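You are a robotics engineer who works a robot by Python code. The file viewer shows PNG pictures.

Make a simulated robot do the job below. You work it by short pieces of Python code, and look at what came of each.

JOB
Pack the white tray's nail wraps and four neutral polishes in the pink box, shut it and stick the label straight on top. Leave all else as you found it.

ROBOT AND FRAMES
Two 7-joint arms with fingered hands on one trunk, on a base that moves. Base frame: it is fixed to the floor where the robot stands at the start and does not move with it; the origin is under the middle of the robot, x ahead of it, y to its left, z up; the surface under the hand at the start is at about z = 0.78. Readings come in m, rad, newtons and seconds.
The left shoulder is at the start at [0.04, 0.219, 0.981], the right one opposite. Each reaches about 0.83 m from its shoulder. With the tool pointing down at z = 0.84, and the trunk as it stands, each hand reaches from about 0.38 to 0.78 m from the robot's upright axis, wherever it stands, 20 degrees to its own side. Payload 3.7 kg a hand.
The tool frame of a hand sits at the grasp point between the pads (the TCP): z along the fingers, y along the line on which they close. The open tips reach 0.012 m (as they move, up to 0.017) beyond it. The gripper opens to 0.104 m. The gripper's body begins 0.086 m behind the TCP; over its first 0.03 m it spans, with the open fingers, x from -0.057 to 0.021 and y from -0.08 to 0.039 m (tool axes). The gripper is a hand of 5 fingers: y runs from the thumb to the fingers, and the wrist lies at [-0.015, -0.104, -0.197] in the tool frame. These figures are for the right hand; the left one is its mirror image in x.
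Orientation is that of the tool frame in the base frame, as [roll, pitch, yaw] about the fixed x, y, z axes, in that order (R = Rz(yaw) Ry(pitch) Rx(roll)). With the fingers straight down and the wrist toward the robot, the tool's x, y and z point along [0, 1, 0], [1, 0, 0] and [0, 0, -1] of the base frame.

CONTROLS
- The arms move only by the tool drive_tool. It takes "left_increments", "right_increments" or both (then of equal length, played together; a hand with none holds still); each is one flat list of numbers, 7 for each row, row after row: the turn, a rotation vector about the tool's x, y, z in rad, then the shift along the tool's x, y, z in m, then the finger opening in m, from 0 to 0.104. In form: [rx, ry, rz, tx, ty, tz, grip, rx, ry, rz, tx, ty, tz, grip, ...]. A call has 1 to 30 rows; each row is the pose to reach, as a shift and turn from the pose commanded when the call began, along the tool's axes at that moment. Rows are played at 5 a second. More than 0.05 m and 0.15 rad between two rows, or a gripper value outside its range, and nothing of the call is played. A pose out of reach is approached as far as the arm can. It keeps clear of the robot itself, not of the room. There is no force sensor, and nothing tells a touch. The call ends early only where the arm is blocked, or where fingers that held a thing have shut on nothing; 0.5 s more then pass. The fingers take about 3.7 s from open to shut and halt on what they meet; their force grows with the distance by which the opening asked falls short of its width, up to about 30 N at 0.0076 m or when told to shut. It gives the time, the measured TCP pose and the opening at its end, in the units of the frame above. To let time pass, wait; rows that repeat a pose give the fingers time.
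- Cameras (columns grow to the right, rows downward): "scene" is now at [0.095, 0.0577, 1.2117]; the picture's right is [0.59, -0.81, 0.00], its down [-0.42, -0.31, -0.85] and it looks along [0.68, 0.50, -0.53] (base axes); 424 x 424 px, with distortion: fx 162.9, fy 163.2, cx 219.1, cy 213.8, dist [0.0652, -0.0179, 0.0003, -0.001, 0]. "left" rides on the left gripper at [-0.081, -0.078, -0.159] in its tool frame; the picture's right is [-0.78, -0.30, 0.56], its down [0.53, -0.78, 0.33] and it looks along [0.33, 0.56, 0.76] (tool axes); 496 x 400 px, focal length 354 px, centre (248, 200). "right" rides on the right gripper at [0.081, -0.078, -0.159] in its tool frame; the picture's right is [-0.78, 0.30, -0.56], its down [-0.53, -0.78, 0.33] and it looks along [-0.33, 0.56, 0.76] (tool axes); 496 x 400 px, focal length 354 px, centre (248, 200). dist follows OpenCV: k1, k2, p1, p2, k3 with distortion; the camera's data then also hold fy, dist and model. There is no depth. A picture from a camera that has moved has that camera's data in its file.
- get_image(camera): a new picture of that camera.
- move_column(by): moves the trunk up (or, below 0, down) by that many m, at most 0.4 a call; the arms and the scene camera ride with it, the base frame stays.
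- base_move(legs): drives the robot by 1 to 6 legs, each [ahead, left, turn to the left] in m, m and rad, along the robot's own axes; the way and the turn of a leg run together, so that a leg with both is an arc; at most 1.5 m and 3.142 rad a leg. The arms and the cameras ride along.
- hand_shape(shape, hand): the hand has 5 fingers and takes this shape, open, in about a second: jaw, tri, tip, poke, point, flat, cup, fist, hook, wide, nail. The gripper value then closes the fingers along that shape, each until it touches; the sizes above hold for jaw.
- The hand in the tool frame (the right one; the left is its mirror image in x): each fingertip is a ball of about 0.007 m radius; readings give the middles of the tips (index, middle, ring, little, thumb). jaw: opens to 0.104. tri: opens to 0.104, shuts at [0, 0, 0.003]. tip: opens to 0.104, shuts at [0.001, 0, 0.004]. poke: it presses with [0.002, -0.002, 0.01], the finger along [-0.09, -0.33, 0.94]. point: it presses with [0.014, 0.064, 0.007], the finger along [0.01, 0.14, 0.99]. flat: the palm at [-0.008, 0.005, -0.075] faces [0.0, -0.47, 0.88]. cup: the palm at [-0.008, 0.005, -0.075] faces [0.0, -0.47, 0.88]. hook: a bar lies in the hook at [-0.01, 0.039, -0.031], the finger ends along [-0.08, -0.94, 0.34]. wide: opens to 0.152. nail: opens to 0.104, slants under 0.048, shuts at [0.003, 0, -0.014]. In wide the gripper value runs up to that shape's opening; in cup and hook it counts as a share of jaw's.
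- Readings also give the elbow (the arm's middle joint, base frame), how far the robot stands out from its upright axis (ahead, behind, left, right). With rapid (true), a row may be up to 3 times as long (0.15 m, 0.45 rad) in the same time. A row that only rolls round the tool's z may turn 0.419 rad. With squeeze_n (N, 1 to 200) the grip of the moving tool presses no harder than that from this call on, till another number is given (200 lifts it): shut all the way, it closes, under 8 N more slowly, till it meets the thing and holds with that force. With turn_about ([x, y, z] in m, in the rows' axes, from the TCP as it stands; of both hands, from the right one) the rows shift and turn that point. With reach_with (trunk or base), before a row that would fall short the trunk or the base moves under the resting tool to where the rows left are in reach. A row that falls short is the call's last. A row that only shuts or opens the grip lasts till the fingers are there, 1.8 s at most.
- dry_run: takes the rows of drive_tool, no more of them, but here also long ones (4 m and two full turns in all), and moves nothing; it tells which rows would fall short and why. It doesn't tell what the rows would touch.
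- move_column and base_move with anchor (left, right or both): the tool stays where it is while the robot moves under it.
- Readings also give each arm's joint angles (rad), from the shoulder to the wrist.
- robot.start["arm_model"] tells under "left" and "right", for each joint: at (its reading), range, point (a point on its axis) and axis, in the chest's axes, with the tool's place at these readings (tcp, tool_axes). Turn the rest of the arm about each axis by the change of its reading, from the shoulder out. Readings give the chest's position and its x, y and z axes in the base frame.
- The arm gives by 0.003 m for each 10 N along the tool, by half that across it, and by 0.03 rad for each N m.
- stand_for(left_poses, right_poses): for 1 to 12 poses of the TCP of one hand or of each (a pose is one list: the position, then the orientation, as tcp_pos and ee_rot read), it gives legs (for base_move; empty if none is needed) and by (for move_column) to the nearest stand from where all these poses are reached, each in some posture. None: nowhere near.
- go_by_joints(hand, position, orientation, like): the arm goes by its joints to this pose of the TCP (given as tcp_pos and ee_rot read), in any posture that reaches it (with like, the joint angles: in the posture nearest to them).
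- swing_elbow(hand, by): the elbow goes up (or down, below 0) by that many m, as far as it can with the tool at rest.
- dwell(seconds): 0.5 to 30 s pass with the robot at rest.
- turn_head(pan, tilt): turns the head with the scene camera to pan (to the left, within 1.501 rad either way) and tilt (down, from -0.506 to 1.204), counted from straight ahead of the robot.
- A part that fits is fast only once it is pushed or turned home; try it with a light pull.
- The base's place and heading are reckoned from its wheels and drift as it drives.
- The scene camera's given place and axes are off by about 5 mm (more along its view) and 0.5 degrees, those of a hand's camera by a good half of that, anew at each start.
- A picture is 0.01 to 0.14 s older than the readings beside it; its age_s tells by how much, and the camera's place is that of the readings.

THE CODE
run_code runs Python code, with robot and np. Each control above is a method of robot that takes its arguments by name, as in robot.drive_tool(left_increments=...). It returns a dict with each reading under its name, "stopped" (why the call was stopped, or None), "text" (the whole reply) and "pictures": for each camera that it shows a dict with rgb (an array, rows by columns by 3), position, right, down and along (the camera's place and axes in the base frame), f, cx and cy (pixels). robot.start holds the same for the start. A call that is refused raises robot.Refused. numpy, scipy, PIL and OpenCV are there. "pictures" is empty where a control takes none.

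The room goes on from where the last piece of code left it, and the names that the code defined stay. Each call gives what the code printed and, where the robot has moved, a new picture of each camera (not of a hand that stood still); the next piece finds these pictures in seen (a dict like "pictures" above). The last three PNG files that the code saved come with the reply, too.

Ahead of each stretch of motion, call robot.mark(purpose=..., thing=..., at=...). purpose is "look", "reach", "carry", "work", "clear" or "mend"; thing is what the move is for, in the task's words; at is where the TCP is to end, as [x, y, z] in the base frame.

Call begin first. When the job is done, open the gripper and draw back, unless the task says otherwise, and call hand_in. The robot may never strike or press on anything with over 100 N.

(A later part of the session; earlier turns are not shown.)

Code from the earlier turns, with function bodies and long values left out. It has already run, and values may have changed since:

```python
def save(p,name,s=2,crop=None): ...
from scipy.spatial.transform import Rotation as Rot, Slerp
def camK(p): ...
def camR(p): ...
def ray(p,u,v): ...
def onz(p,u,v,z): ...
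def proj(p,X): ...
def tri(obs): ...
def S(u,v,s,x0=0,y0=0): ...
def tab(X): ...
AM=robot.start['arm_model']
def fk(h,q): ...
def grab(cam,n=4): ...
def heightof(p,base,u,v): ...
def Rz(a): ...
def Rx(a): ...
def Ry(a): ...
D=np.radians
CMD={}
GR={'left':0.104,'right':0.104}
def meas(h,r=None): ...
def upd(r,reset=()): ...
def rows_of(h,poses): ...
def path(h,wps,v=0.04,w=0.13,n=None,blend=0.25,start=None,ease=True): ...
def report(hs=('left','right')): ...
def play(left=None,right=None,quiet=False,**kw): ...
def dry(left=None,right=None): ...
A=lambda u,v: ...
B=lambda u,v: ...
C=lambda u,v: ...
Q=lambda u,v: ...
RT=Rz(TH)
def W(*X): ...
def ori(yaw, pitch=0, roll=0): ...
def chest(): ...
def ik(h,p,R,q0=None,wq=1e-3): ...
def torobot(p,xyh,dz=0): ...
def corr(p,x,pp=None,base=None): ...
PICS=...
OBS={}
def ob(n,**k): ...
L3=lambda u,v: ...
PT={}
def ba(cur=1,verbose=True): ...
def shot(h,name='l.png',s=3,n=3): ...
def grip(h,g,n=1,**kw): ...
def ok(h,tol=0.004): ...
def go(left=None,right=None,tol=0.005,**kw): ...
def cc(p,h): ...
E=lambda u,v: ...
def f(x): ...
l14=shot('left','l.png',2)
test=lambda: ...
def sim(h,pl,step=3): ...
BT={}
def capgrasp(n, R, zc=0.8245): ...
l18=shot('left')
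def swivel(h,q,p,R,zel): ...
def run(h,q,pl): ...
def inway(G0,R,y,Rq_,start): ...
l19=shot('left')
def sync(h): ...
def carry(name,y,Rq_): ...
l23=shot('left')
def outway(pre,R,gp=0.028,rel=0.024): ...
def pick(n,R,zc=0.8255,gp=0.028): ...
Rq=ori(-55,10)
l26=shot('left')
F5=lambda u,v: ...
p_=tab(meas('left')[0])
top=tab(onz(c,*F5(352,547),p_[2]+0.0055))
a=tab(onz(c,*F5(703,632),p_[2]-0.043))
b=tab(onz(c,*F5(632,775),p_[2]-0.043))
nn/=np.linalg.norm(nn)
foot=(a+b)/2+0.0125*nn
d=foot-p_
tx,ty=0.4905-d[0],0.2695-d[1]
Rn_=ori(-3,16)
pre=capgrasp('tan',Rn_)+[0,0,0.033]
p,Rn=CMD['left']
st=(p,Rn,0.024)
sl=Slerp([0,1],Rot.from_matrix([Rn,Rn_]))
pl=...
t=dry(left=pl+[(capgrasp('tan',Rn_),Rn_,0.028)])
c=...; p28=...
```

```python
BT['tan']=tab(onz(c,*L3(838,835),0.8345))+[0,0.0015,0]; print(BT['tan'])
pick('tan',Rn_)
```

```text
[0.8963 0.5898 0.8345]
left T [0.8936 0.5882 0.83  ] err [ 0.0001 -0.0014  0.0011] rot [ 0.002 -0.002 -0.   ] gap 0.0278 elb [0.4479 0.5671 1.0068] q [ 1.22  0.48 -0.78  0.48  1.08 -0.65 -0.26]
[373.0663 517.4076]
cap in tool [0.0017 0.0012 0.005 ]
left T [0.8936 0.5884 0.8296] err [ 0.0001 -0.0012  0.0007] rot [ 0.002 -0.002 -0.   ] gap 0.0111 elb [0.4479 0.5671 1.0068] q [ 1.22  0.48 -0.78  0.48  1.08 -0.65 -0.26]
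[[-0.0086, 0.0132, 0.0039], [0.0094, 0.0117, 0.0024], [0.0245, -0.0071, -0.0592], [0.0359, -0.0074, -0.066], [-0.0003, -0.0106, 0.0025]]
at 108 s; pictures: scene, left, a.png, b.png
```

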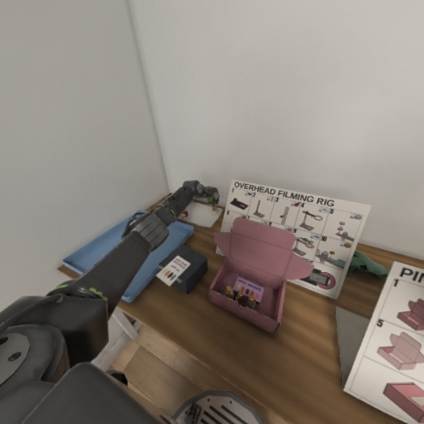

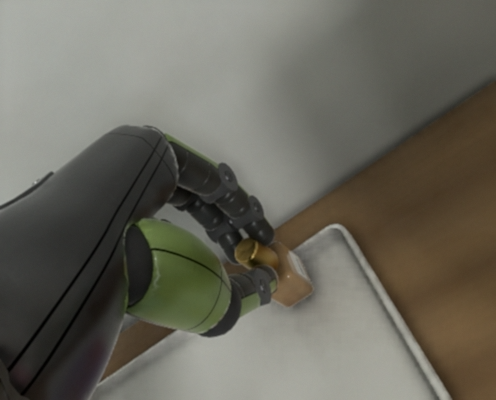

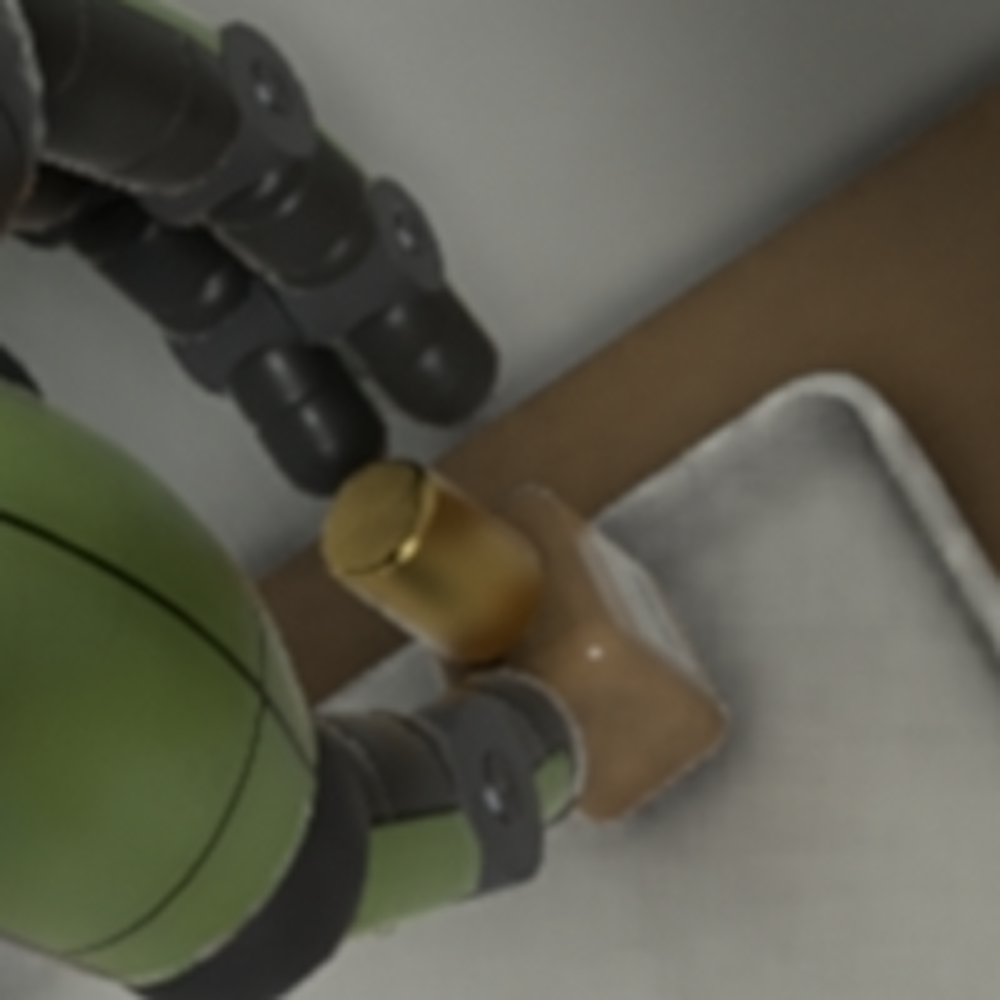

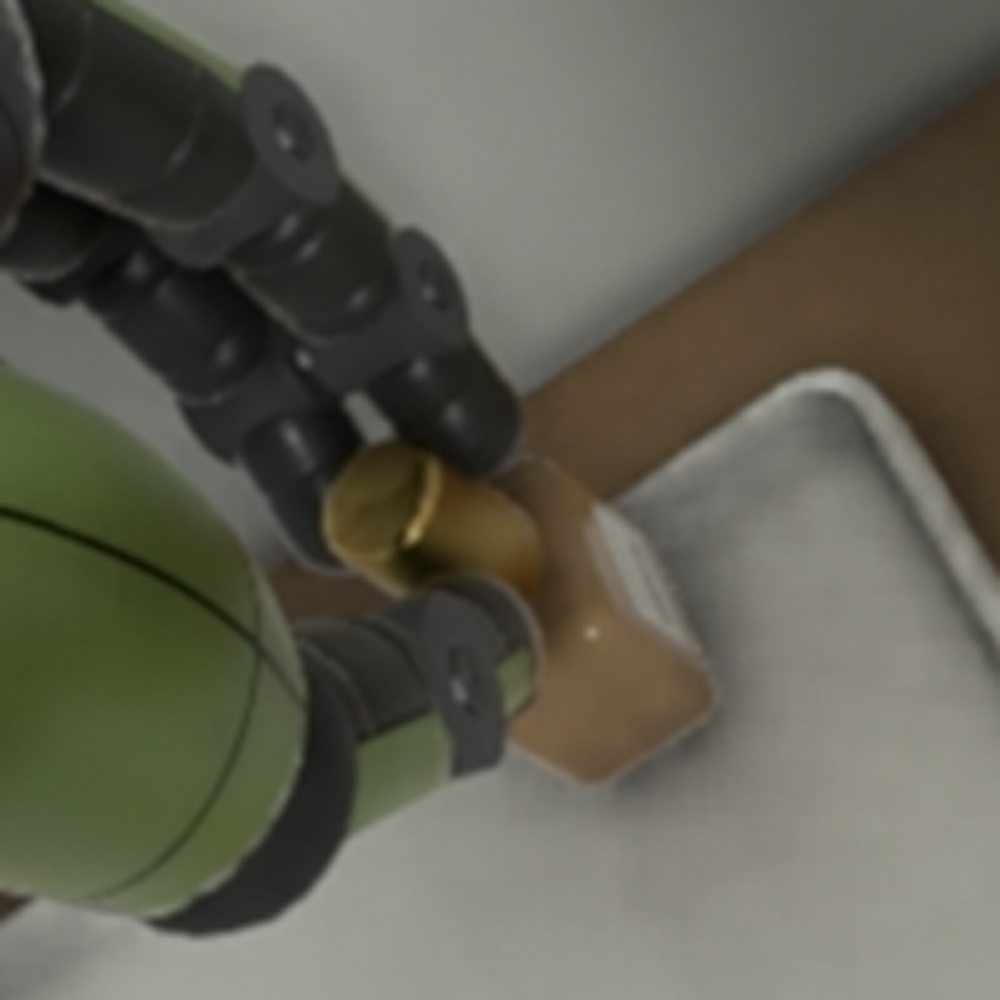

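```python
Rq=ori(-52,12)
carry("the tan polish",0.240,Rq)
l29=shot('left'); save(l29,'b.png',5,(170,150,370,350))
```

```text
left T [0.4881 0.2388 0.8994] err [-0.0019 -0.0012 -0.0006] rot [0.001 0.    0.002] gap 0.0099 elb [0.3817 0.627  0.9517] q [ 0.94  0.71 -0.98  2.42  0.88 -1.29  0.59]
[[-0.0076, 0.0118, 0.0041], [0.0082, 0.0115, 0.0034], [0.0247, -0.0039, -0.0659], [0.038, -0.006, -0.0702], [0.0009, -0.0114, 0.0024]]
at 114 s; pictures: scene, left, l.png, b.png
```

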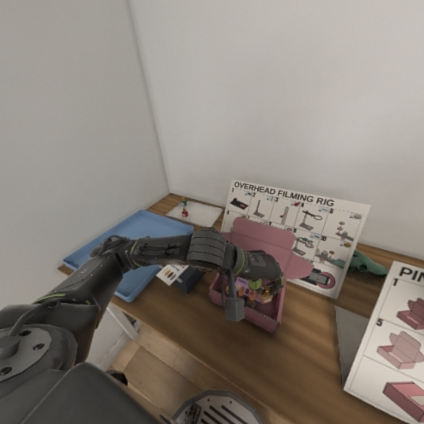

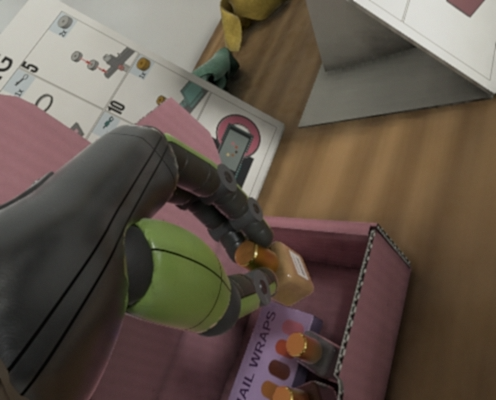

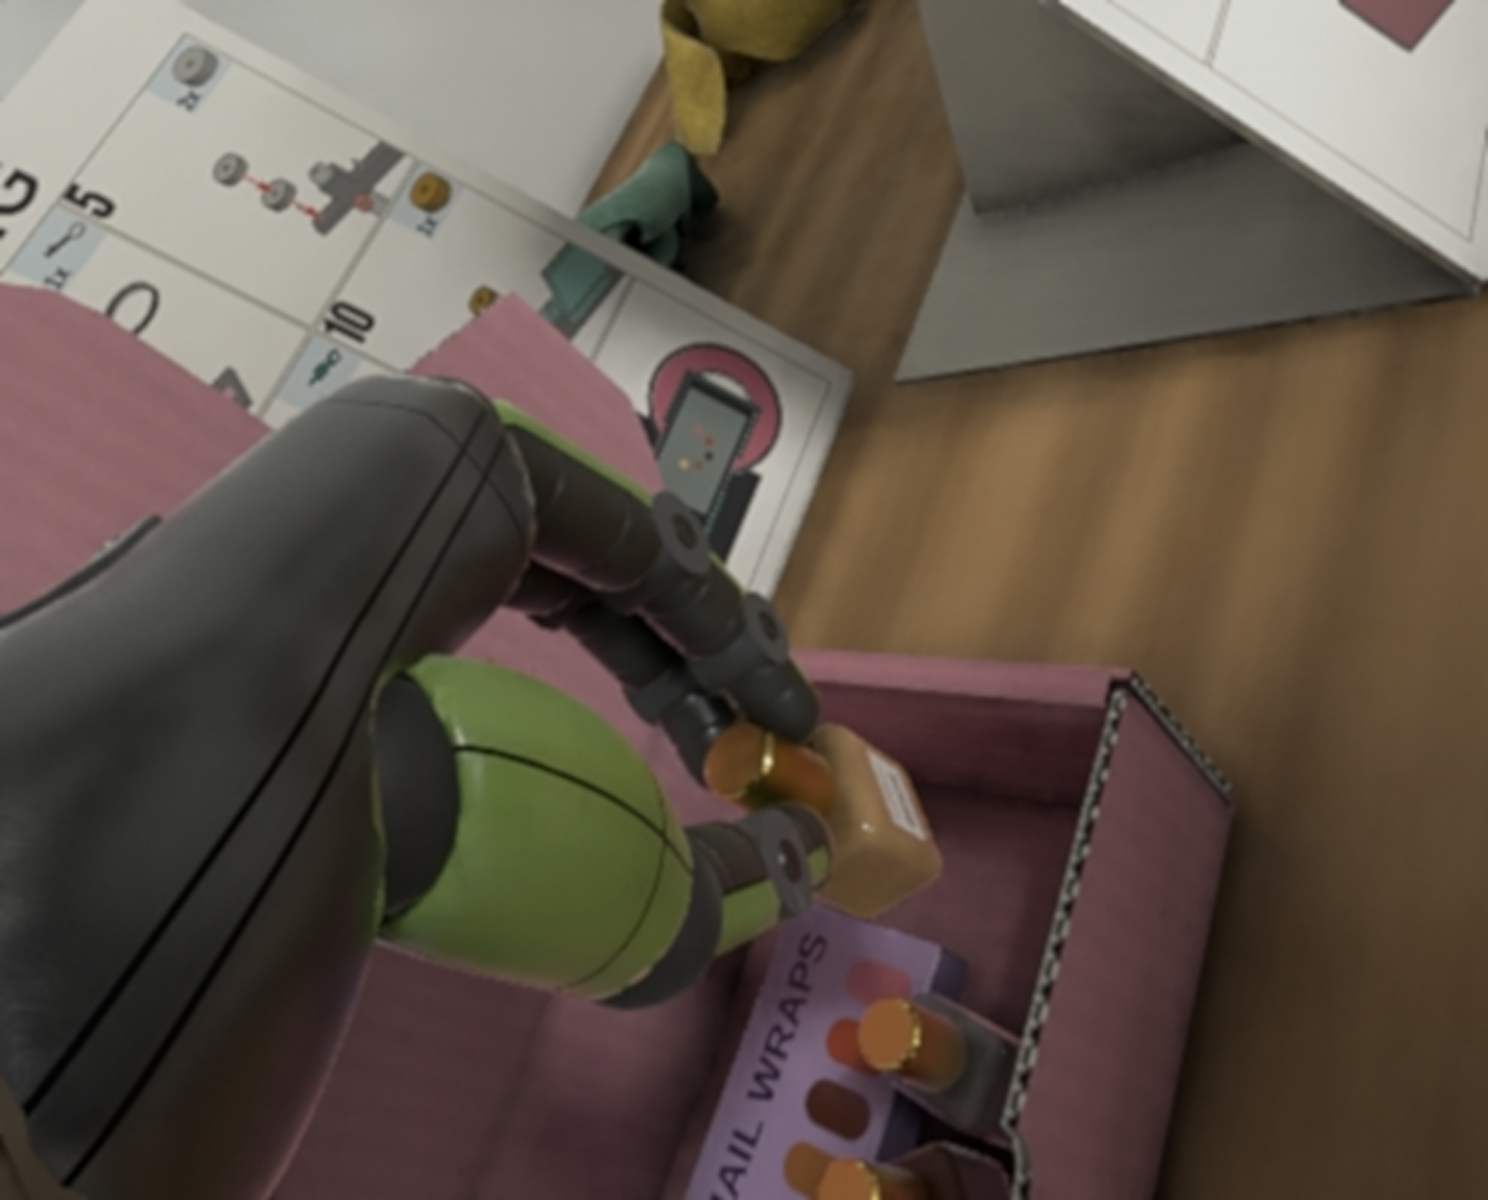

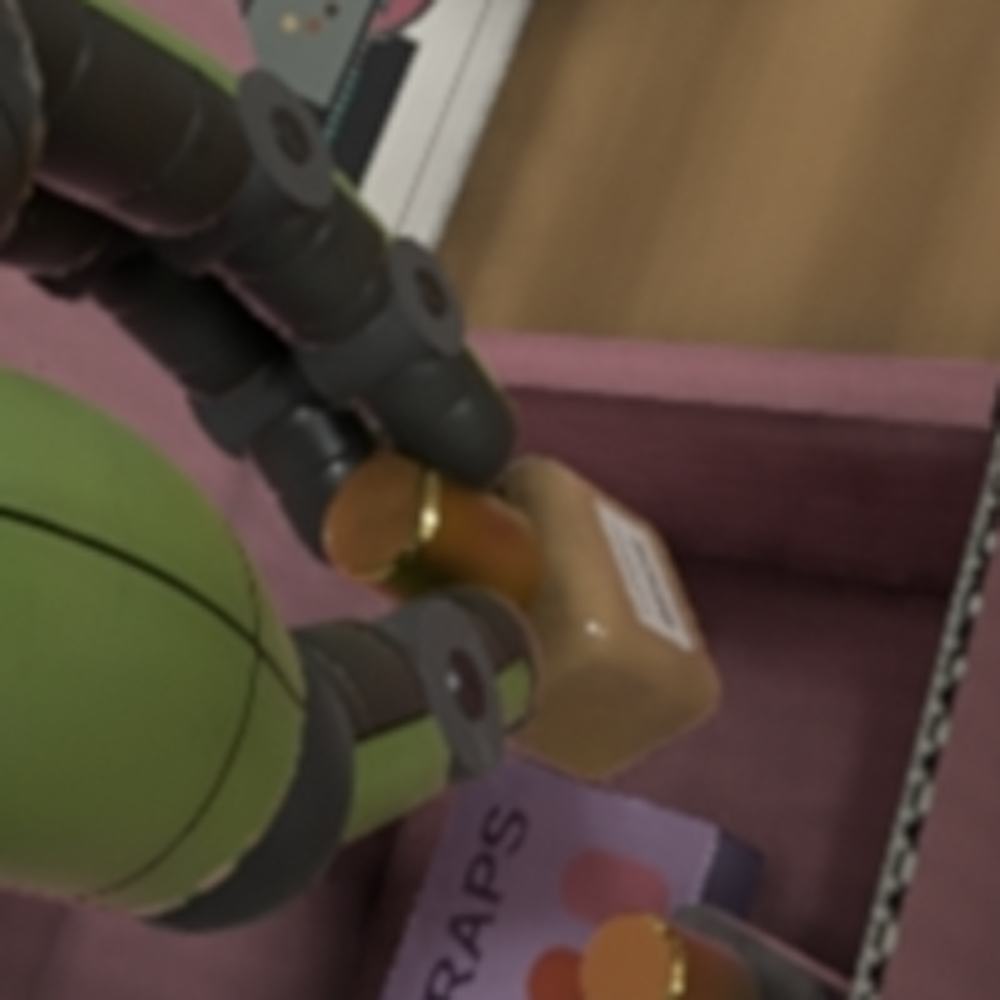

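```python
c=cc(l29,'left'); p_=tab(meas('left')[0])
top=tab(onz(c,*F5(377,517),p_[2]+0.005)); a=tab(onz(c,*F5(722,700),p_[2]-0.0435)); b=tab(onz(c,*F5(595,783),p_[2]-0.0435))
nn=np.array([(b-a)[1],-(b-a)[0],0]); nn/=np.linalg.norm(nn); foot=(a+b)/2+0.0125*nn
print('top',top-p_,'foot',foot-p_,nn,np.linalg.norm(a-b),'grey',tab(onz(c,*L3(890,1035),0.8345)))
d=foot-p_
tx,ty=0.491-d[0],0.2365-d[1]; print(tx,ty)
if abs(d[0])<0.008 and abs(d[1])<0.008 and np.linalg.norm((top-foot)[:2])<0.009:
    r=go(left=path('left',[(W(tx,ty,0.86),Rq,0.),(W(tx,ty,0.8292),Rq,0.)],v=0.016)); print(r['left_fingertips'])
    l30=shot('left',s=2)
```

```text
top [ 0.0042 -0.0007  0.005 ] foot [ 0.0038 -0.0026 -0.0435] [ 0.6877 -0.726   0.    ] 0.018938785389773845 grey [0.4914 0.2701 0.8345]
0.4871903885765875 0.23910094669487408
left T [0.4871 0.24   0.8294] err [-0.0001  0.0009  0.0002] rot [0.001 0.    0.002] gap 0.0099 elb [0.349  0.6347 0.9171] q [ 0.75  0.74 -1.07  2.37  0.67 -1.13  0.53]
[[-0.0076, 0.0118, 0.0041], [0.0082, 0.0115, 0.0034], [0.0247, -0.0039, -0.0659], [0.038, -0.006, -0.0702], [-0.0001, -0.011, 0.0033]]
at 116 s; pictures: scene, left, l.png
```

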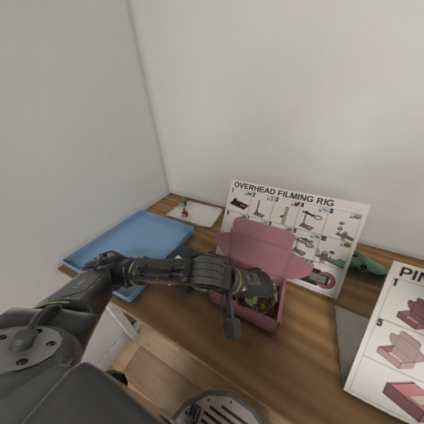

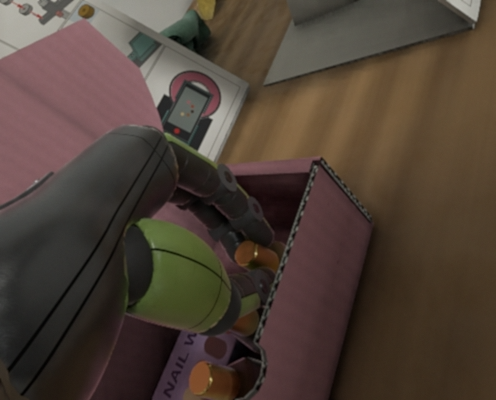

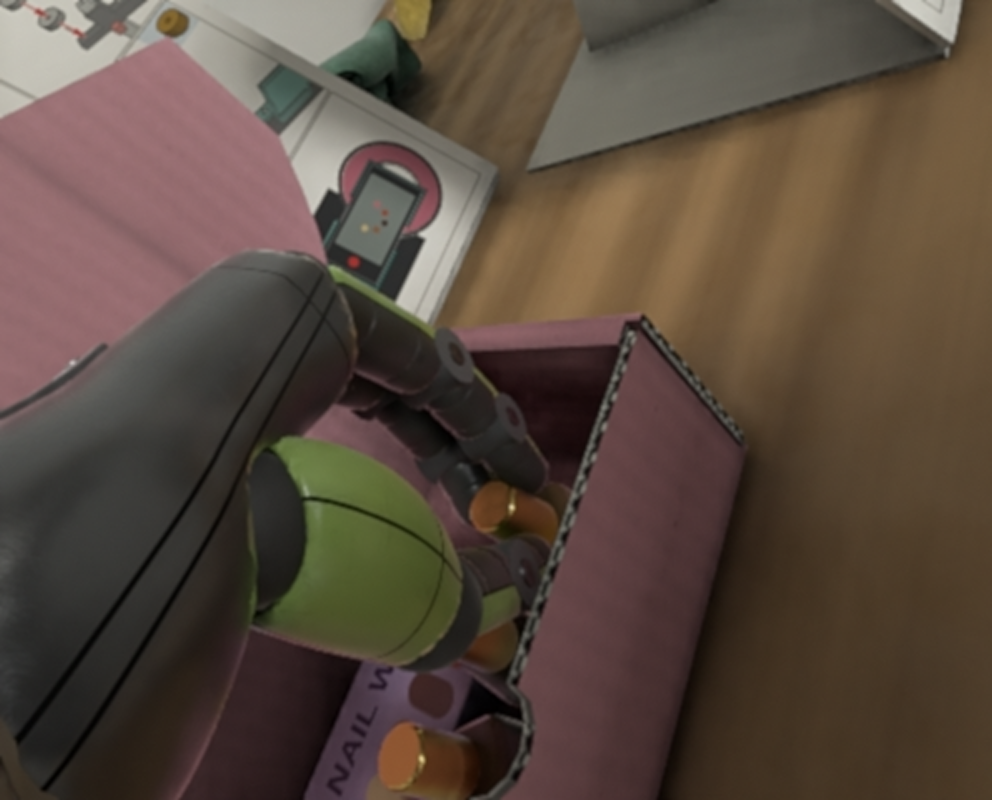

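```python
for k,p_ in dict(l14=l14,l18=l18,l23=l23,l26=l26,l29=l29,l30=l30,l19=l19).items(): PICS[k]=(p_,'left',1)
PICS['p28']=(p28,'scene',1); H7=lambda u,v:S(u,v,7,145,195); L2=lambda u,v:S(u,v,2)
ob('FRt',l18=L3(1215,238),l23=L3(1177,391),l26=L3(1146,523),l29=L3(1135,669),l30=L2(646,313),p28=H7(948,890))
ob('FLt',l18=L3(1022,1107),l19=L3(812,1165),p28=H7(447,655))
ob('FRb',l18=L3(1262,378),l23=L3(1257,540),l26=L3(1235,661),l29=L3(1233,800),l30=L2(747,441),l19=L3(1213,190))
ob('BRt',l18=L3(775,284),l23=L3(746,455),l19=L3(595,93))
ob('flapR',l23=L3(586,102),l26=L3(533,206),l29=L3(509,291),l30=L2(168,39),p28=H7(1183,497))
ob('lidTR',l18=L3(458,16),l23=L3(407,191),l26=L3(333,315))
ob('notchR',l18=L3(1128,585),l23=L3(1099,757),l26=L3(1060,938),l19=L3(997,410)); ob('notchL',l18=L3(1106,686),l23=L3(1079,867),l19=L3(962,548))
ob('labBL',l14=L2(661,459),p10=E(201,412),p6=C(222,378),p28=H7(230,419),l6=L2(947,416)); ob('labBR',l14=L2(823,322),p10=E(304,470),p6=C(321,436),p28=H7(322,480))
ob('labFL',l14=L2(889,743),p10=E(21,552),p6=C(63,518),p28=H7(76,564)); ob('labFR',p10=E(127,628),p6=C(164,595),p28=H7(171,639))
ob('blkBL',l14=L2(523,408)); ob('blkBR',l14=L2(788,171),p10=E(428,440)); ob('sheetL',l14=L2(666,211))
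ob('barL',l14=L2(751,694),p10=E(47,492),p6=C(88,456)); ob('barR',p10=E(219,608),p6=C(245,575),p28=H7(251,618)); ob('blkFRb',p10=E(272,708),p6=C(292,657),p28=H7(295,698))
for n in ['tan','grey','cream','teal','red','brown','trayFL','tanA','tanB','greyA','greyB','wrBRb','blue']: OBS.pop(n)
CS=ba()
def onplane(p,u,v,X0,n):
    o,rr=ray(p,u,v); return o+rr*np.dot(X0-o,n)/np.dot(rr,n)
nl=W(1,-0.015,0); X0=PT['lidTR']
print('flap',[tab(onplane(CS['l23'],*L3(*uv),X0,nl))[1:] for uv in [(437,212),(586,102),(688,222),(722,305),(740,390),(743,440),(738,478),(400,207),(212,50),(160,30),(112,35),(0,160)]])
```

```text
left [-0.0004  0.0042  0.0027  0.0002  0.002  -0.0025] +- [0.0009 0.0008 0.0013 0.0023 0.0024 0.0021]
right [ 0. -0. -0. -0. -0.  0.] +- [0.003 0.003 0.003 0.005 0.005 0.005]
scene [ 0.0021 -0.0016  0.0021  0.0046  0.0037  0.0016] +- [0.0019 0.0018 0.0011 0.003  0.0028 0.0019]
base [ 0.0016 -0.0007 -0.0004] cost 106.94225443589995
trayFR [0.7469 0.5446 0.7923] +- [0.0011 0.0008 0.0024] maxres 1.3
trayBR [0.9097 0.5473 0.7888] +- [0.0024 0.0012 0.0027] maxres 0.8
wrBR [0.8362 0.566  0.7971] +- [0.0015 0.0011 0.0024] maxres 0.4
wrFL [0.7684 0.6415 0.7983] +- [0.0009 0.0012 0.002 ] maxres 1.0
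wrBL [0.852  0.6117 0.7992] +- [0.0015 0.0013 0.0023] maxres 0.4
wrFR [0.7519 0.5954 0.7987] +- [0.0009 0.001  0.0022] maxres 0.5
FLt [0.4536 0.3889 0.8479] +- [0.0009 0.0008 0.0018] maxres 1.0
FRt [0.4513 0.1893 0.8475] +- [0.0011 0.0009 0.0016] maxres 1.3
FLb [0.4535 0.3879 0.7789] +- [0.0012 0.0012 0.0026] maxres 0.6
FRb [0.4507 0.1918 0.7839] +- [0.0011 0.0009 0.0018] maxres 1.5
BLt [0.5852 0.3873 0.8442] +- [0.0032 0.0022 0.0043] maxres 1.1
BRt [0.578  0.1911 0.8508] +- [0.0016 0.0009 0.0018] maxres 1.2
lidTL [0.5851 0.3779 0.9705] +- [0.0031 0.0027 0.0022] maxres 0.5
lidTR [0.5801 0.201  0.9729] +- [0.0019 0.0009 0.0014] maxres 0.7
flapR [0.5788 0.1435 0.9447] +- [0.0017 0.0009 0.0015] maxres 0.8
flapL [0.5881 0.4345 0.9407] +- [0.0035 0.0038 0.003 ] maxres 1.2
sheetL [0.6293 0.4537 0.7817] +- [0.0018 0.0008 0.0025] maxres 0.6
sheetTL [0.7781 0.4541 1.0429] +- [0.0078 0.005  0.0029] maxres 0.7
blkBL [0.5683 0.56   0.8469] +- [0.002  0.0011 0.0033] maxres 1.3
blkBR [0.5433 0.4462 0.8533] +- [0.0012 0.0008 0.0019] maxres 4.3
notchR [0.454  0.2782 0.8478] +- [0.0011 0.0008 0.0019] maxres 1.1
notchL [0.4538 0.3014 0.8486] +- [0.0011 0.0007 0.0022] maxres 0.8
labBL [0.5088 0.5412 0.8585] +- [0.0013 0.0008 0.0025] maxres 1.4
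labBR [0.499  0.4826 0.8576] +- [0.0014 0.0008 0.0025] maxres 0.8
labFL [0.4214 0.5554 0.8545] +- [0.0009 0.001  0.0028] maxres 1.8
labFR [0.4054 0.4921 0.8622] +- [0.0045 0.0103 0.0153] maxres 0.3
barL [0.449  0.5711 0.8543] +- [0.001  0.0011 0.0032] maxres 0.4
barR [0.4268 0.469  0.86  ] +- [0.0056 0.0098 0.0158] maxres 0.3
blkFRb [0.431  0.4581 0.7974] +- [0.0069 0.0112 0.0214] maxres 0.6
fix l7 [-0.5967  0.224 ]
fix l7 [ 0.0312 -1.0306]
flap [array([0.1998, 0.9646]), array([0.1424, 0.9444]), array([0.1438, 0.901 ]), array([0.1559, 0.8787]), array([0.1738, 0.8606]), array([0.1866, 0.8525]), array([0.1982, 0.8492]), array([0.2055, 0.9723]), array([0.207 , 1.0172]), array([0.2114, 1.0256]), array([0.2189, 1.0309]), array([0.2522, 1.033 ])]
at 116 s; pictures: none, as the robot has not moved
```

```python
TIP={'right':np.array([0.014,0.064,0.0]),'left':np.array([-0.014,0.064,0.0])}
def tp(h,X,R,g=None): return (W(X)-R@TIP[h],R,GR[h] if g is None else g)
def up(yaw,down=0,roll=0): return ori(yaw,90-down)@Rz(D(180+roll))
realchest=chest
def best(h,p,R,n=25,seed=0):
    rs=np.random.RandomState(seed); rg=np.array(AM[h]['range']); out=[]
    for i in range(n):
        q,e,pts=ik(h,p,R,rs.uniform(rg[:,0],rg[:,1]),wq=1e-4)
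        if e<1e-3: out.append((np.min(np.minimum(q-rg[:,0],rg[:,1]-q)),q,pts))
    return sorted(out,key=lambda x:-x[0])
for b in [(0.0,0.16),(0.03,0.18),(-0.04,0.15)]:
    chest=lambda: (W(b[0],b[1],1.089),RT)
    print('BASE',b)
    for n,h,(p,R,_) in [('supp','left',tp('left',(0.575,0.378,0.95),ori(-5,25,-35))),('tuck0','right',tp('right',(0.592,0.26,1.013),ori(15,5))),('flapR','right',tp('right',(0.592,0.156,0.92),ori(0,5,10))),
                  ('flapR2','right',tp('right',(0.545,0.22,0.915),ori(20,25,30))),('tuckpush','left',tp('left',(0.44,0.32,0.875),ori(-40,40))),
                  ('pinch','left',(W(0.425,0.525,0.857),up(-9.5),0)),('place','left',(W(0.48,0.28,0.885),up(0,20),0))]:
        s=best(h,p,R,12)
        print(' ',n,[(round(x[0],2),x[1].round(2),x[2][3].round(2)) for x in s[:(2 if n in('pinch','place') else 1)]])
chest=realchest
```

```text
BASE (0.0, 0.16)
  supp [(np.float64(0.57), array([ 0.28,  0.85, -0.08,  1.94,  1.26, -0.82,  0.3 ]), array([0.12, 0.61, 0.89]))]
  tuck0 [(np.float64(0.58), array([ 1.76,  0.18, -1.48,  1.54, -2.04,  1.39, -2.  ]), array([ 0.35, -0.1 ,  1.15]))]
  flapR [(np.float64(0.66), array([ 1.83,  0.45, -1.86,  1.85,  0.98, -1.11,  1.67]), array([ 0.33, -0.18,  1.16]))]
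  flapR2 [(np.float64(0.53), array([ 1.52,  0.66, -1.87,  1.98,  0.1 , -0.54,  1.99]), array([ 0.3 , -0.24,  1.07]))]
  tuckpush [(np.float64(0.3), array([ 1.14,  1.46, -1.81,  2.21, -1.45, -0.31,  2.61]), array([0.09, 0.69, 1.06]))]
  pinch [(np.float64(0.2), array([ 0.95,  1.71, -1.55,  2.32,  0.11, -0.48, -1.75]), array([0.02, 0.69, 1.1 ])), (np.float64(0.2), array([ 0.14,  1.76, -0.82,  2.32, -0.13, -0.48, -1.43]), array([0.05, 0.69, 1.14]))]
  place [(np.float64(0.32), array([ 1.22,  0.64, -1.33,  2.2 ,  0.78, -1.68, -1.73]), array([0.29, 0.55, 1.  ])), (np.float64(0.31), array([ 1.19,  0.64, -1.3 ,  2.2 ,  0.76, -1.7 , -1.74]), array([0.29, 0.55, 1.  ]))]
BASE (0.03, 0.18)
  supp [(np.float64(0.43), array([ 0.72,  1.35, -0.9 ,  2.09,  1.04, -0.29,  0.9 ]), array([0.14, 0.7 , 1.03]))]
  tuck0 [(np.float64(0.65), array([ 2.02,  0.25, -1.75,  1.71, -1.86,  1.2 , -1.82]), array([ 0.35, -0.1 ,  1.22]))]
  flapR [(np.float64(0.51), array([ 1.51,  0.56, -1.48,  2.  , -2.31,  1.4 , -1.62]), array([ 0.35, -0.19,  1.07]))]
  flapR2 [(np.float64(0.4), array([ 1.5 ,  0.76, -1.86,  2.11,  0.07, -0.58,  1.97]), array([ 0.31, -0.25,  1.07]))]
  tuckpush [(np.float64(0.19), array([ 1.09,  1.48, -1.83,  2.32, -1.27, -0.38,  2.36]), array([0.11, 0.71, 1.06]))]
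  pinch [(np.float64(0.08), array([ 0.97,  1.74, -1.65,  2.43, -0.04, -0.55, -1.65]), array([0.04, 0.71, 1.11])), (np.float64(0.08), array([ 0.15,  1.8 , -0.92,  2.43, -0.27, -0.58, -1.33]), array([0.07, 0.71, 1.15]))]
  place [(np.float64(0.24), array([ 1.23,  0.58, -1.37,  2.27,  0.77, -1.76, -1.61]), array([0.33, 0.55, 1.  ])), (np.float64(0.24), array([ 1.22,  0.58, -1.36,  2.27,  0.76, -1.77, -1.62]), array([0.33, 0.55, 1.  ]))]
BASE (-0.04, 0.15)
  supp [(np.float64(0.74), array([ 0.42,  0.78, -0.14,  1.77,  1.3 , -0.86,  0.2 ]), array([0.11, 0.59, 0.89]))]
  tuck0 [(np.float64(0.5), array([ 1.75,  0.1 , -1.48,  1.34, -2.03,  1.31, -2.11]), array([ 0.31, -0.08,  1.15]))]
  flapR [(np.float64(0.75), array([ 1.77,  0.39, -1.81,  1.67,  1.01, -1.08,  1.55]), array([ 0.3 , -0.17,  1.14]))]
  flapR2 [(np.float64(0.7), array([ 0.8 ,  0.46, -0.9 ,  1.81,  0.65, -0.76,  0.79]), array([ 0.22, -0.2 ,  0.89]))]
  tuckpush [(np.float64(0.43), array([ 0.1 ,  1.27, -0.54,  2.08, -0.86,  0.04,  1.94]), array([0.03, 0.67, 0.99]))]
  pinch [(np.float64(0.32), array([ 0.88,  1.62, -1.4 ,  2.19,  0.3 , -0.46, -1.91]), array([0.01, 0.68, 1.09])), (np.float64(0.32), array([ 0.13,  0.04,  0.68,  2.19, -2.54,  1.61, -0.61]), array([0.05, 0.39, 0.78]))]
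  place [(np.float64(0.41), array([ 1.23,  0.65, -1.31,  2.06,  0.79, -1.6 , -1.84]), array([0.25, 0.54, 1.01])), (np.float64(0.38), array([ 1.18,  0.64, -1.26,  2.06,  0.77, -1.62, -1.87]), array([0.25, 0.54, 1.  ]))]
at 116 s; pictures: none, as the robot has not moved
```

```python
p,Rn=CMD['left']; st=(p,Rn,0.025)
robot.mark(purpose="clear", thing="the tan polish", at=list(W(0.485,0.30,0.935)))
r=go(left=[st]+path('left',[(p+[0,0,0.06],Rn,0.025),(W(0.485,0.30,0.935),ori(-42,12),0.04)],v=0.03,start=st))
l31=shot('left','a.png',2)
robot.mark(purpose="reach", thing="the pink box's lid", at=list(W(0.485,0.30,0.935)))
r=upd(robot.base_move(legs=[[-0.152,-0.072,0.011]],anchor='both')); print(r['stopped'],tab(list(r['robot x, y, heading'][:2])+[0]),r['robot x, y, heading'],r['clock']); report()
r=upd(robot.turn_head(pan=0.3,tilt=0.65))
l32=shot('left','b.png',3); p32=grab('scene'); save(p32,'s.png',3)
```

```text
Traceback (most recent call last):
  File "code55", line 4, in <module>
    r=go(left=[st]+path('left',[(p+[0,0,0.06],Rn,0.025),(W(0.485,0.30,0.935),ori(-42,12),0.04)],v=0.03,start=st))
  File "code23", line 14, in go
    if 'fall short' in t: raise RuntimeError(t)
                          ^^^^^^^^^^^^^^^^^^^^^
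RuntimeError: left hand would fall short: row 7, 8 (row 7: joint 4 at its end (1 is at the shoulder); short by 0.01 m and 0.017 rad; the last pose is in reach with the trunk moved by -0.05 m; with reach_with the robot looks for a place from which the rows are in reach)
left fingertips at the last pose, as now bent (base frame): [[0.412, 0.388, 0.934], [0.419, 0.402, 0.934], [0.402, 0.431, 0.998], [0.406, 0.442, 1.002], [0.397, 0.405, 0.93]]
at 116 s; pictures: scene
```

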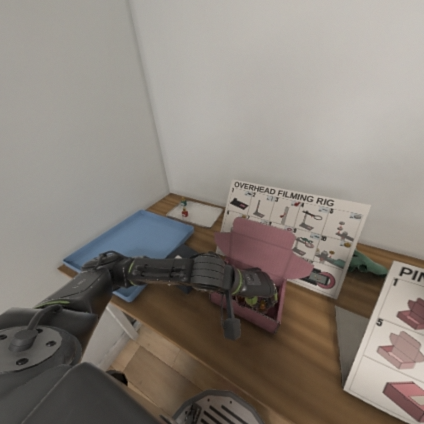

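```python
robot.mark(purpose="clear", thing="the tan polish", at=list(W(0.487,0.30,0.93)))
r=go(left=[st]+path('left',[(p+[0,0,0.06],Rn,0.025),(W(0.487,0.30,0.93),ori(-54,9),0.04)],v=0.03,start=st))
l31=shot('left','a.png',2)
robot.mark(purpose="reach", thing="the pink box's lid", at=list(W(0.487,0.30,0.93)))
r=upd(robot.base_move(legs=[[-0.152,-0.072,0.011]],anchor='both')); print(r['stopped'],tab(list(r['robot x, y, heading'][:2])+[0]),r['robot x, y, heading'],r['clock']); report()
r=upd(robot.turn_head(pan=0.3,tilt=0.65))
l32=shot('left','b.png',3); p32=grab('scene'); save(p32,'s.png',3)
```

```text
left T [0.4864 0.3002 0.9311] err [-0.0006  0.0002  0.0011] rot [-0.002 -0.004 -0.   ] gap 0.0379 elb [0.3534 0.6778 0.9918] q [ 1.    0.93 -0.84  2.44  1.2  -1.24  0.43]
None [-0.0211  0.1459  0.    ] [-0.0533, 0.1375, 0.225] 122.9
left T [0.492  0.2994 0.9293] err [ 0.005  -0.0006 -0.0007] rot [-0.001  0.005 -0.002] gap 0.0379 elb [0.2165 0.5929 0.997 ] q [ 1.07  0.85 -0.82  1.82  1.45 -1.19 -0.16]
right T [ 0.4617 -0.0589  1.0596] err [ 0.0034 -0.0021 -0.0008] rot [-0.004  0.002  0.002] gap 0.1036 elb [ 0.2148 -0.3122  1.1606] q [ 1.9   0.91 -1.4   1.95 -1.78  1.57 -2.11]
at 124 s; pictures: scene, right, left, a.png, b.png, s.png
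```

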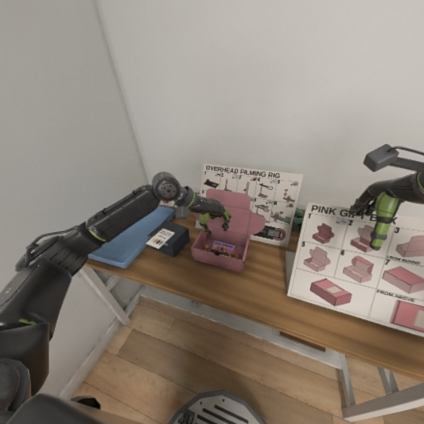

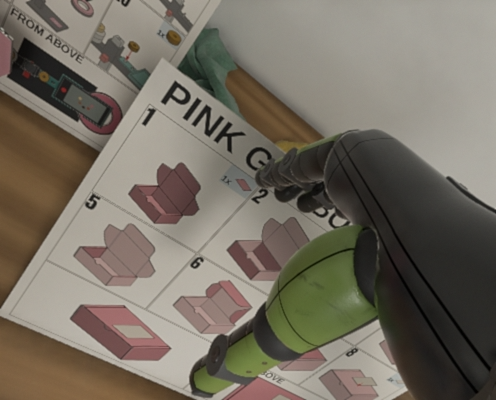

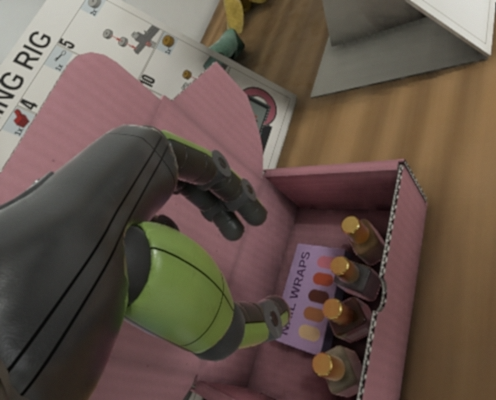

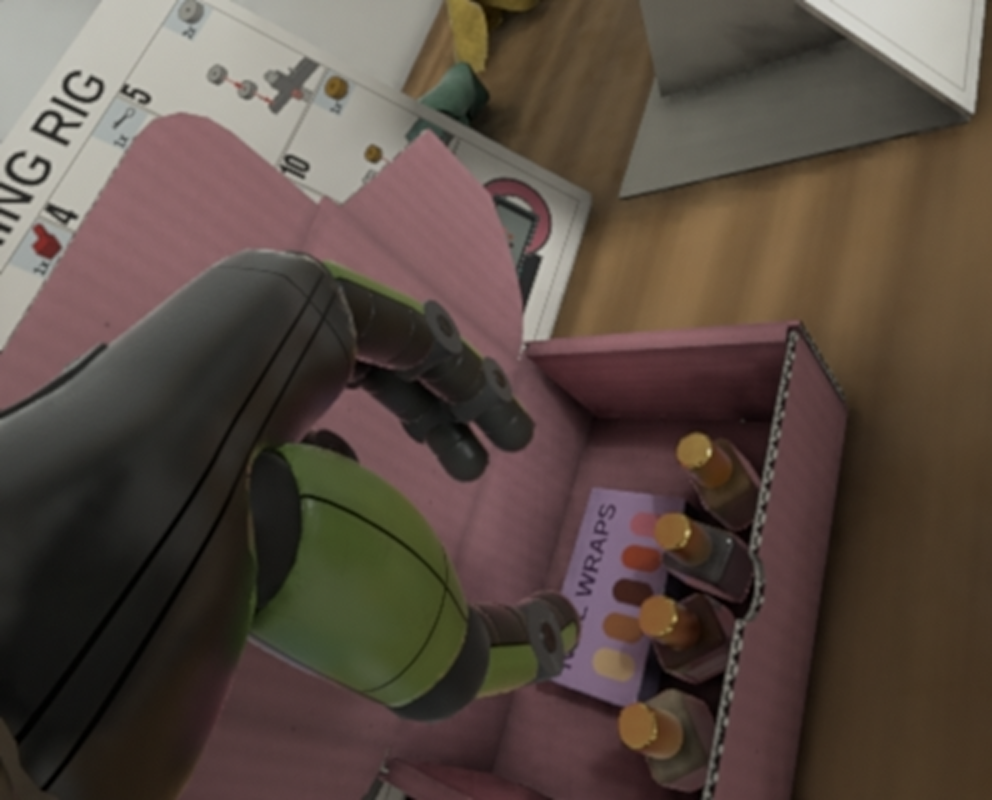

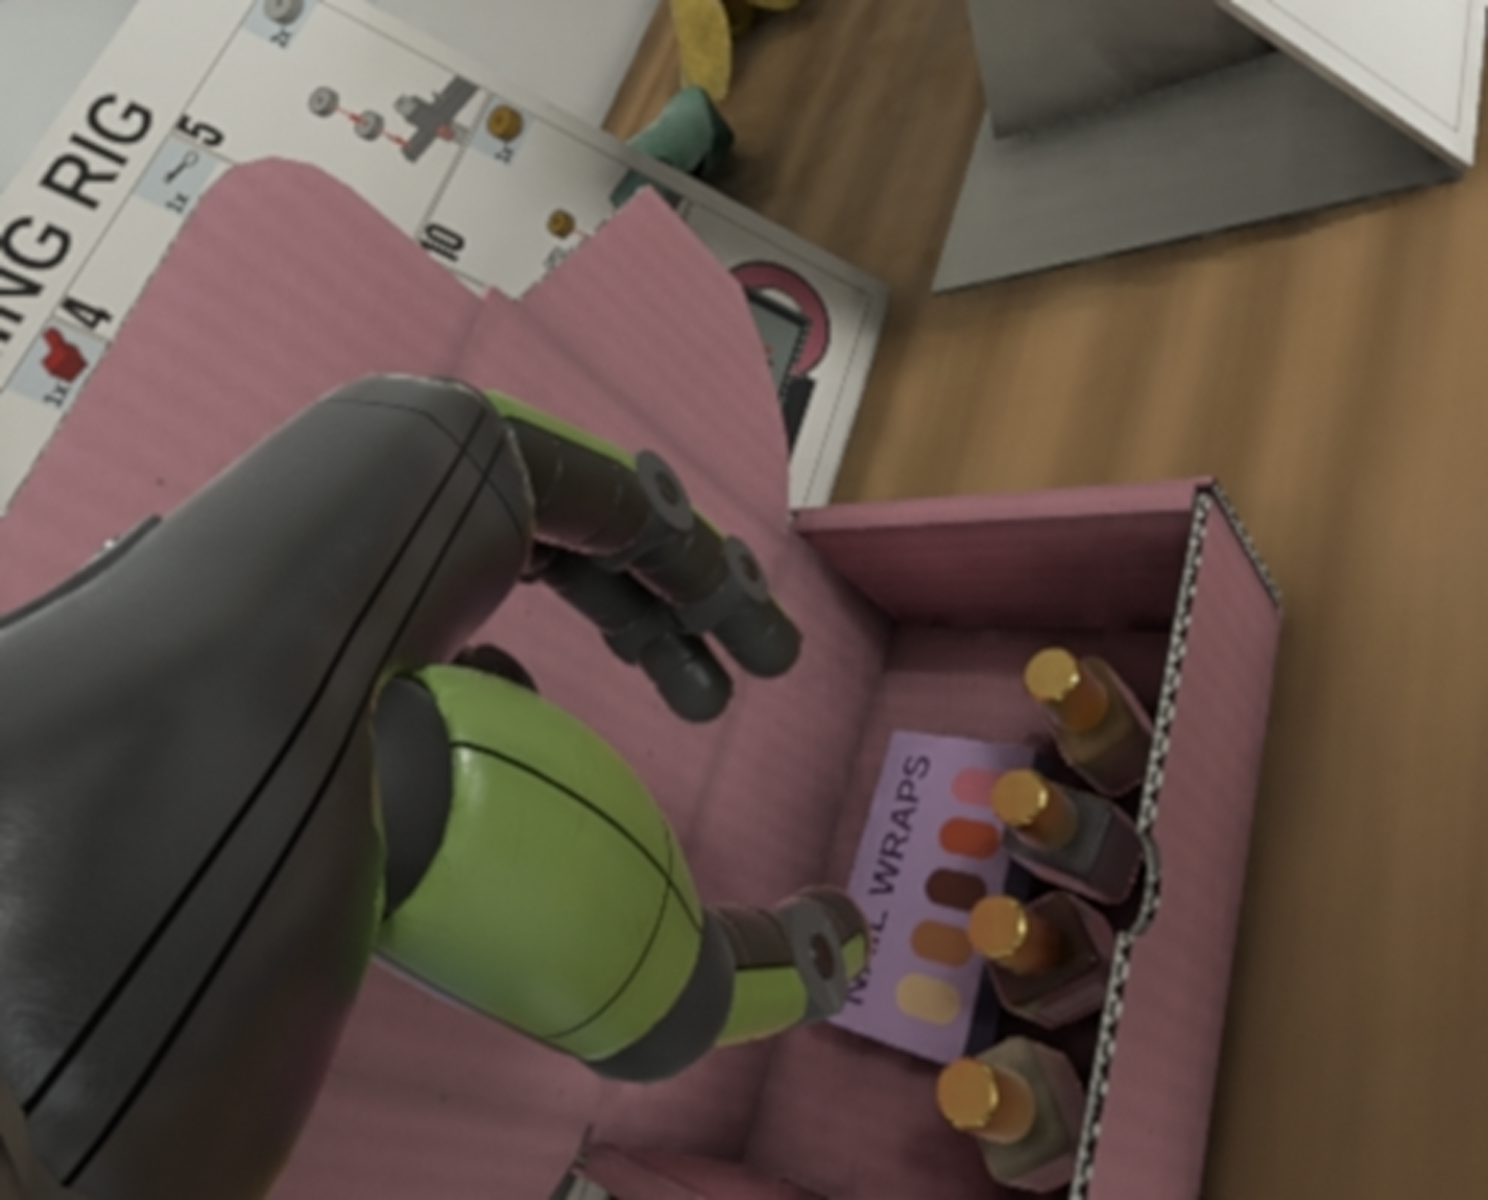

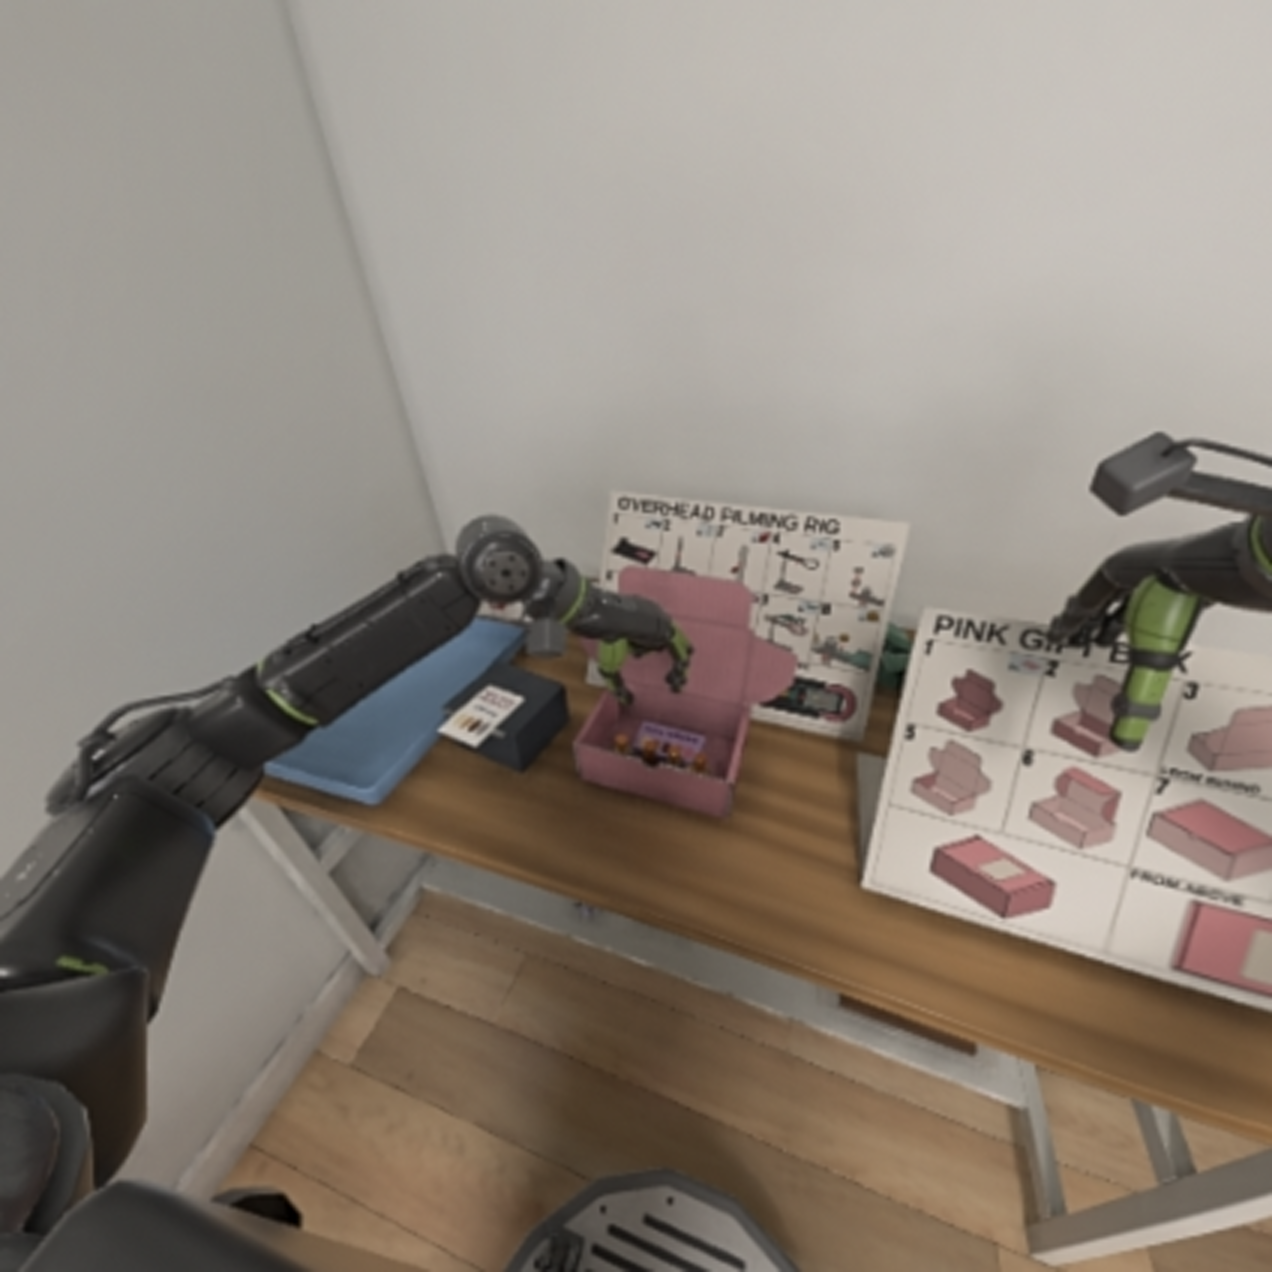

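```python
PICS['l32']=(l32,'left',2); PICS['p32']=(p32,'scene',2); PICS['l31']=(l31,'left',1)
ob('FRt',l32=L3(1215,477),l31=L2(800,320),p32=L3(738,783)); ob('FRb',l32=L3(1284,599),l31=L2(849,401),p32=L3(726,817)); ob('BRt',l32=L3(793,510),l31=L2(526,342))
ob('flapR',l32=L3(648,184),l31=L2(428,129)); ob('lidTR',l32=L3(490,285),l31=L2(324,195)); ob('notchR',l32=L3(1143,830),l31=L2(750,555)); ob('notchL',l32=L3(1124,936),l31=L2(738,624))
ob('FLt',p32=L3(573,744)); ob('sheetL',p32=L3(586,683)); ob('sheetTL',p32=L3(611,491))
ob('sh1R',l32=L3(890,284),l31=L2(591,192),l23=L3(860,246),l26=L3(837,311),l29=L3(854,373),l30=L2(498,168),p32=L3(863,738))
ob('sh2B',l32=L3(929,293),l31=L2(618,198),l23=L3(901,254),l26=L3(877,320),l29=L3(893,384),l30=L2(525,171),l18=L3(912,58))
ob('sh2F',l32=L3(1472,163),l31=L2(977,112),l23=L3(1453,89),l26=L3(1441,177),p32=L3(862,884))
CS=ba(cur=2,verbose=False)
for n in ('FLt','FRt','BLt','BRt','notchL','notchR','lidTL','lidTR','flapL','flapR','labBL','labBR','labFL','sh1R','sh2B','sh2F'): print(n,tab(PT[n]))
print('sh2TL',tab(tri([(CS['p32'],*L3(926,607)),(CS['p6'],*L3(1213,752))])[0]))
sync('left'); sync('right')
robot.mark(purpose="reach", thing="the pink box's lid", at=list(W(0.52,0.39,0.93)))
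for h in ('left','right'):
    r=upd(robot.hand_shape(shape='point',hand=h)); print(h,r[h+'_fingertips'],r[h+'_finger_gap'])
p33=grab('scene'); save(p33,'s.png',5,(140,130,424,290))
```

```text
left [-0.002   0.0038  0.0037  0.0015  0.0057 -0.0059] +- [0.001  0.0008 0.0013 0.0023 0.0024 0.0021]
right [ 0. -0.  0. -0.  0. -0.] +- [0.003 0.003 0.003 0.005 0.005 0.005]
scene [0.0027 0.0019 0.0035 0.0125 0.0055 0.0024] +- [0.0018 0.0017 0.0011 0.0028 0.0027 0.0019]
base [ 0.001  -0.0017  0.0001 -0.0004 -0.0012  0.0006] cost 102.70007020750356
fix l7 [-0.5856  0.7614]
fix l7 [-0.0767 -0.5646]
FLt [0.4535 0.3871 0.8491]
FRt [0.4517 0.188  0.8482]
BLt [0.5851 0.3859 0.8452]
BRt [0.5783 0.19   0.8512]
notchL [0.4539 0.3002 0.8501]
notchR [0.4537 0.2775 0.8499]
lidTL [0.5828 0.3754 0.9725]
lidTR [0.5805 0.2003 0.9731]
flapL [0.5858 0.4316 0.9432]
flapR [0.5794 0.1424 0.945 ]
labBL [0.5109 0.54   0.8561]
labBR [0.5016 0.4805 0.8545]
labFL [0.4228 0.5548 0.8541]
sh1R [0.6261 0.0325 0.7855]
sh2B [0.6039 0.0416 0.7844]
sh2F [0.413  0.041  0.7865]
sh2TL [0.5687 0.0341 1.0397]
sync left [ 0.0039 -0.0024 -0.0001] [-0.0016  0.0022 -0.0027]
sync right [ 0.0016 -0.0022  0.0008] [-0.0011  0.0034  0.0014]
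left [[-0.0144, 0.0646, 0.0003], [0.0103, -0.0083, -0.0522], [0.024, -0.0106, -0.0571], [0.0374, -0.0098, -0.0627], [-0.0178, 0.0332, -0.027]] 0.0
right [[0.0143, 0.0624, 0.0004], [-0.0102, -0.0079, -0.056], [-0.0253, -0.0102, -0.0567], [-0.0377, -0.0103, -0.0623], [0.0195, 0.0341, -0.028]] 0.0
at 127 s; pictures: scene, right, left, s.png
```

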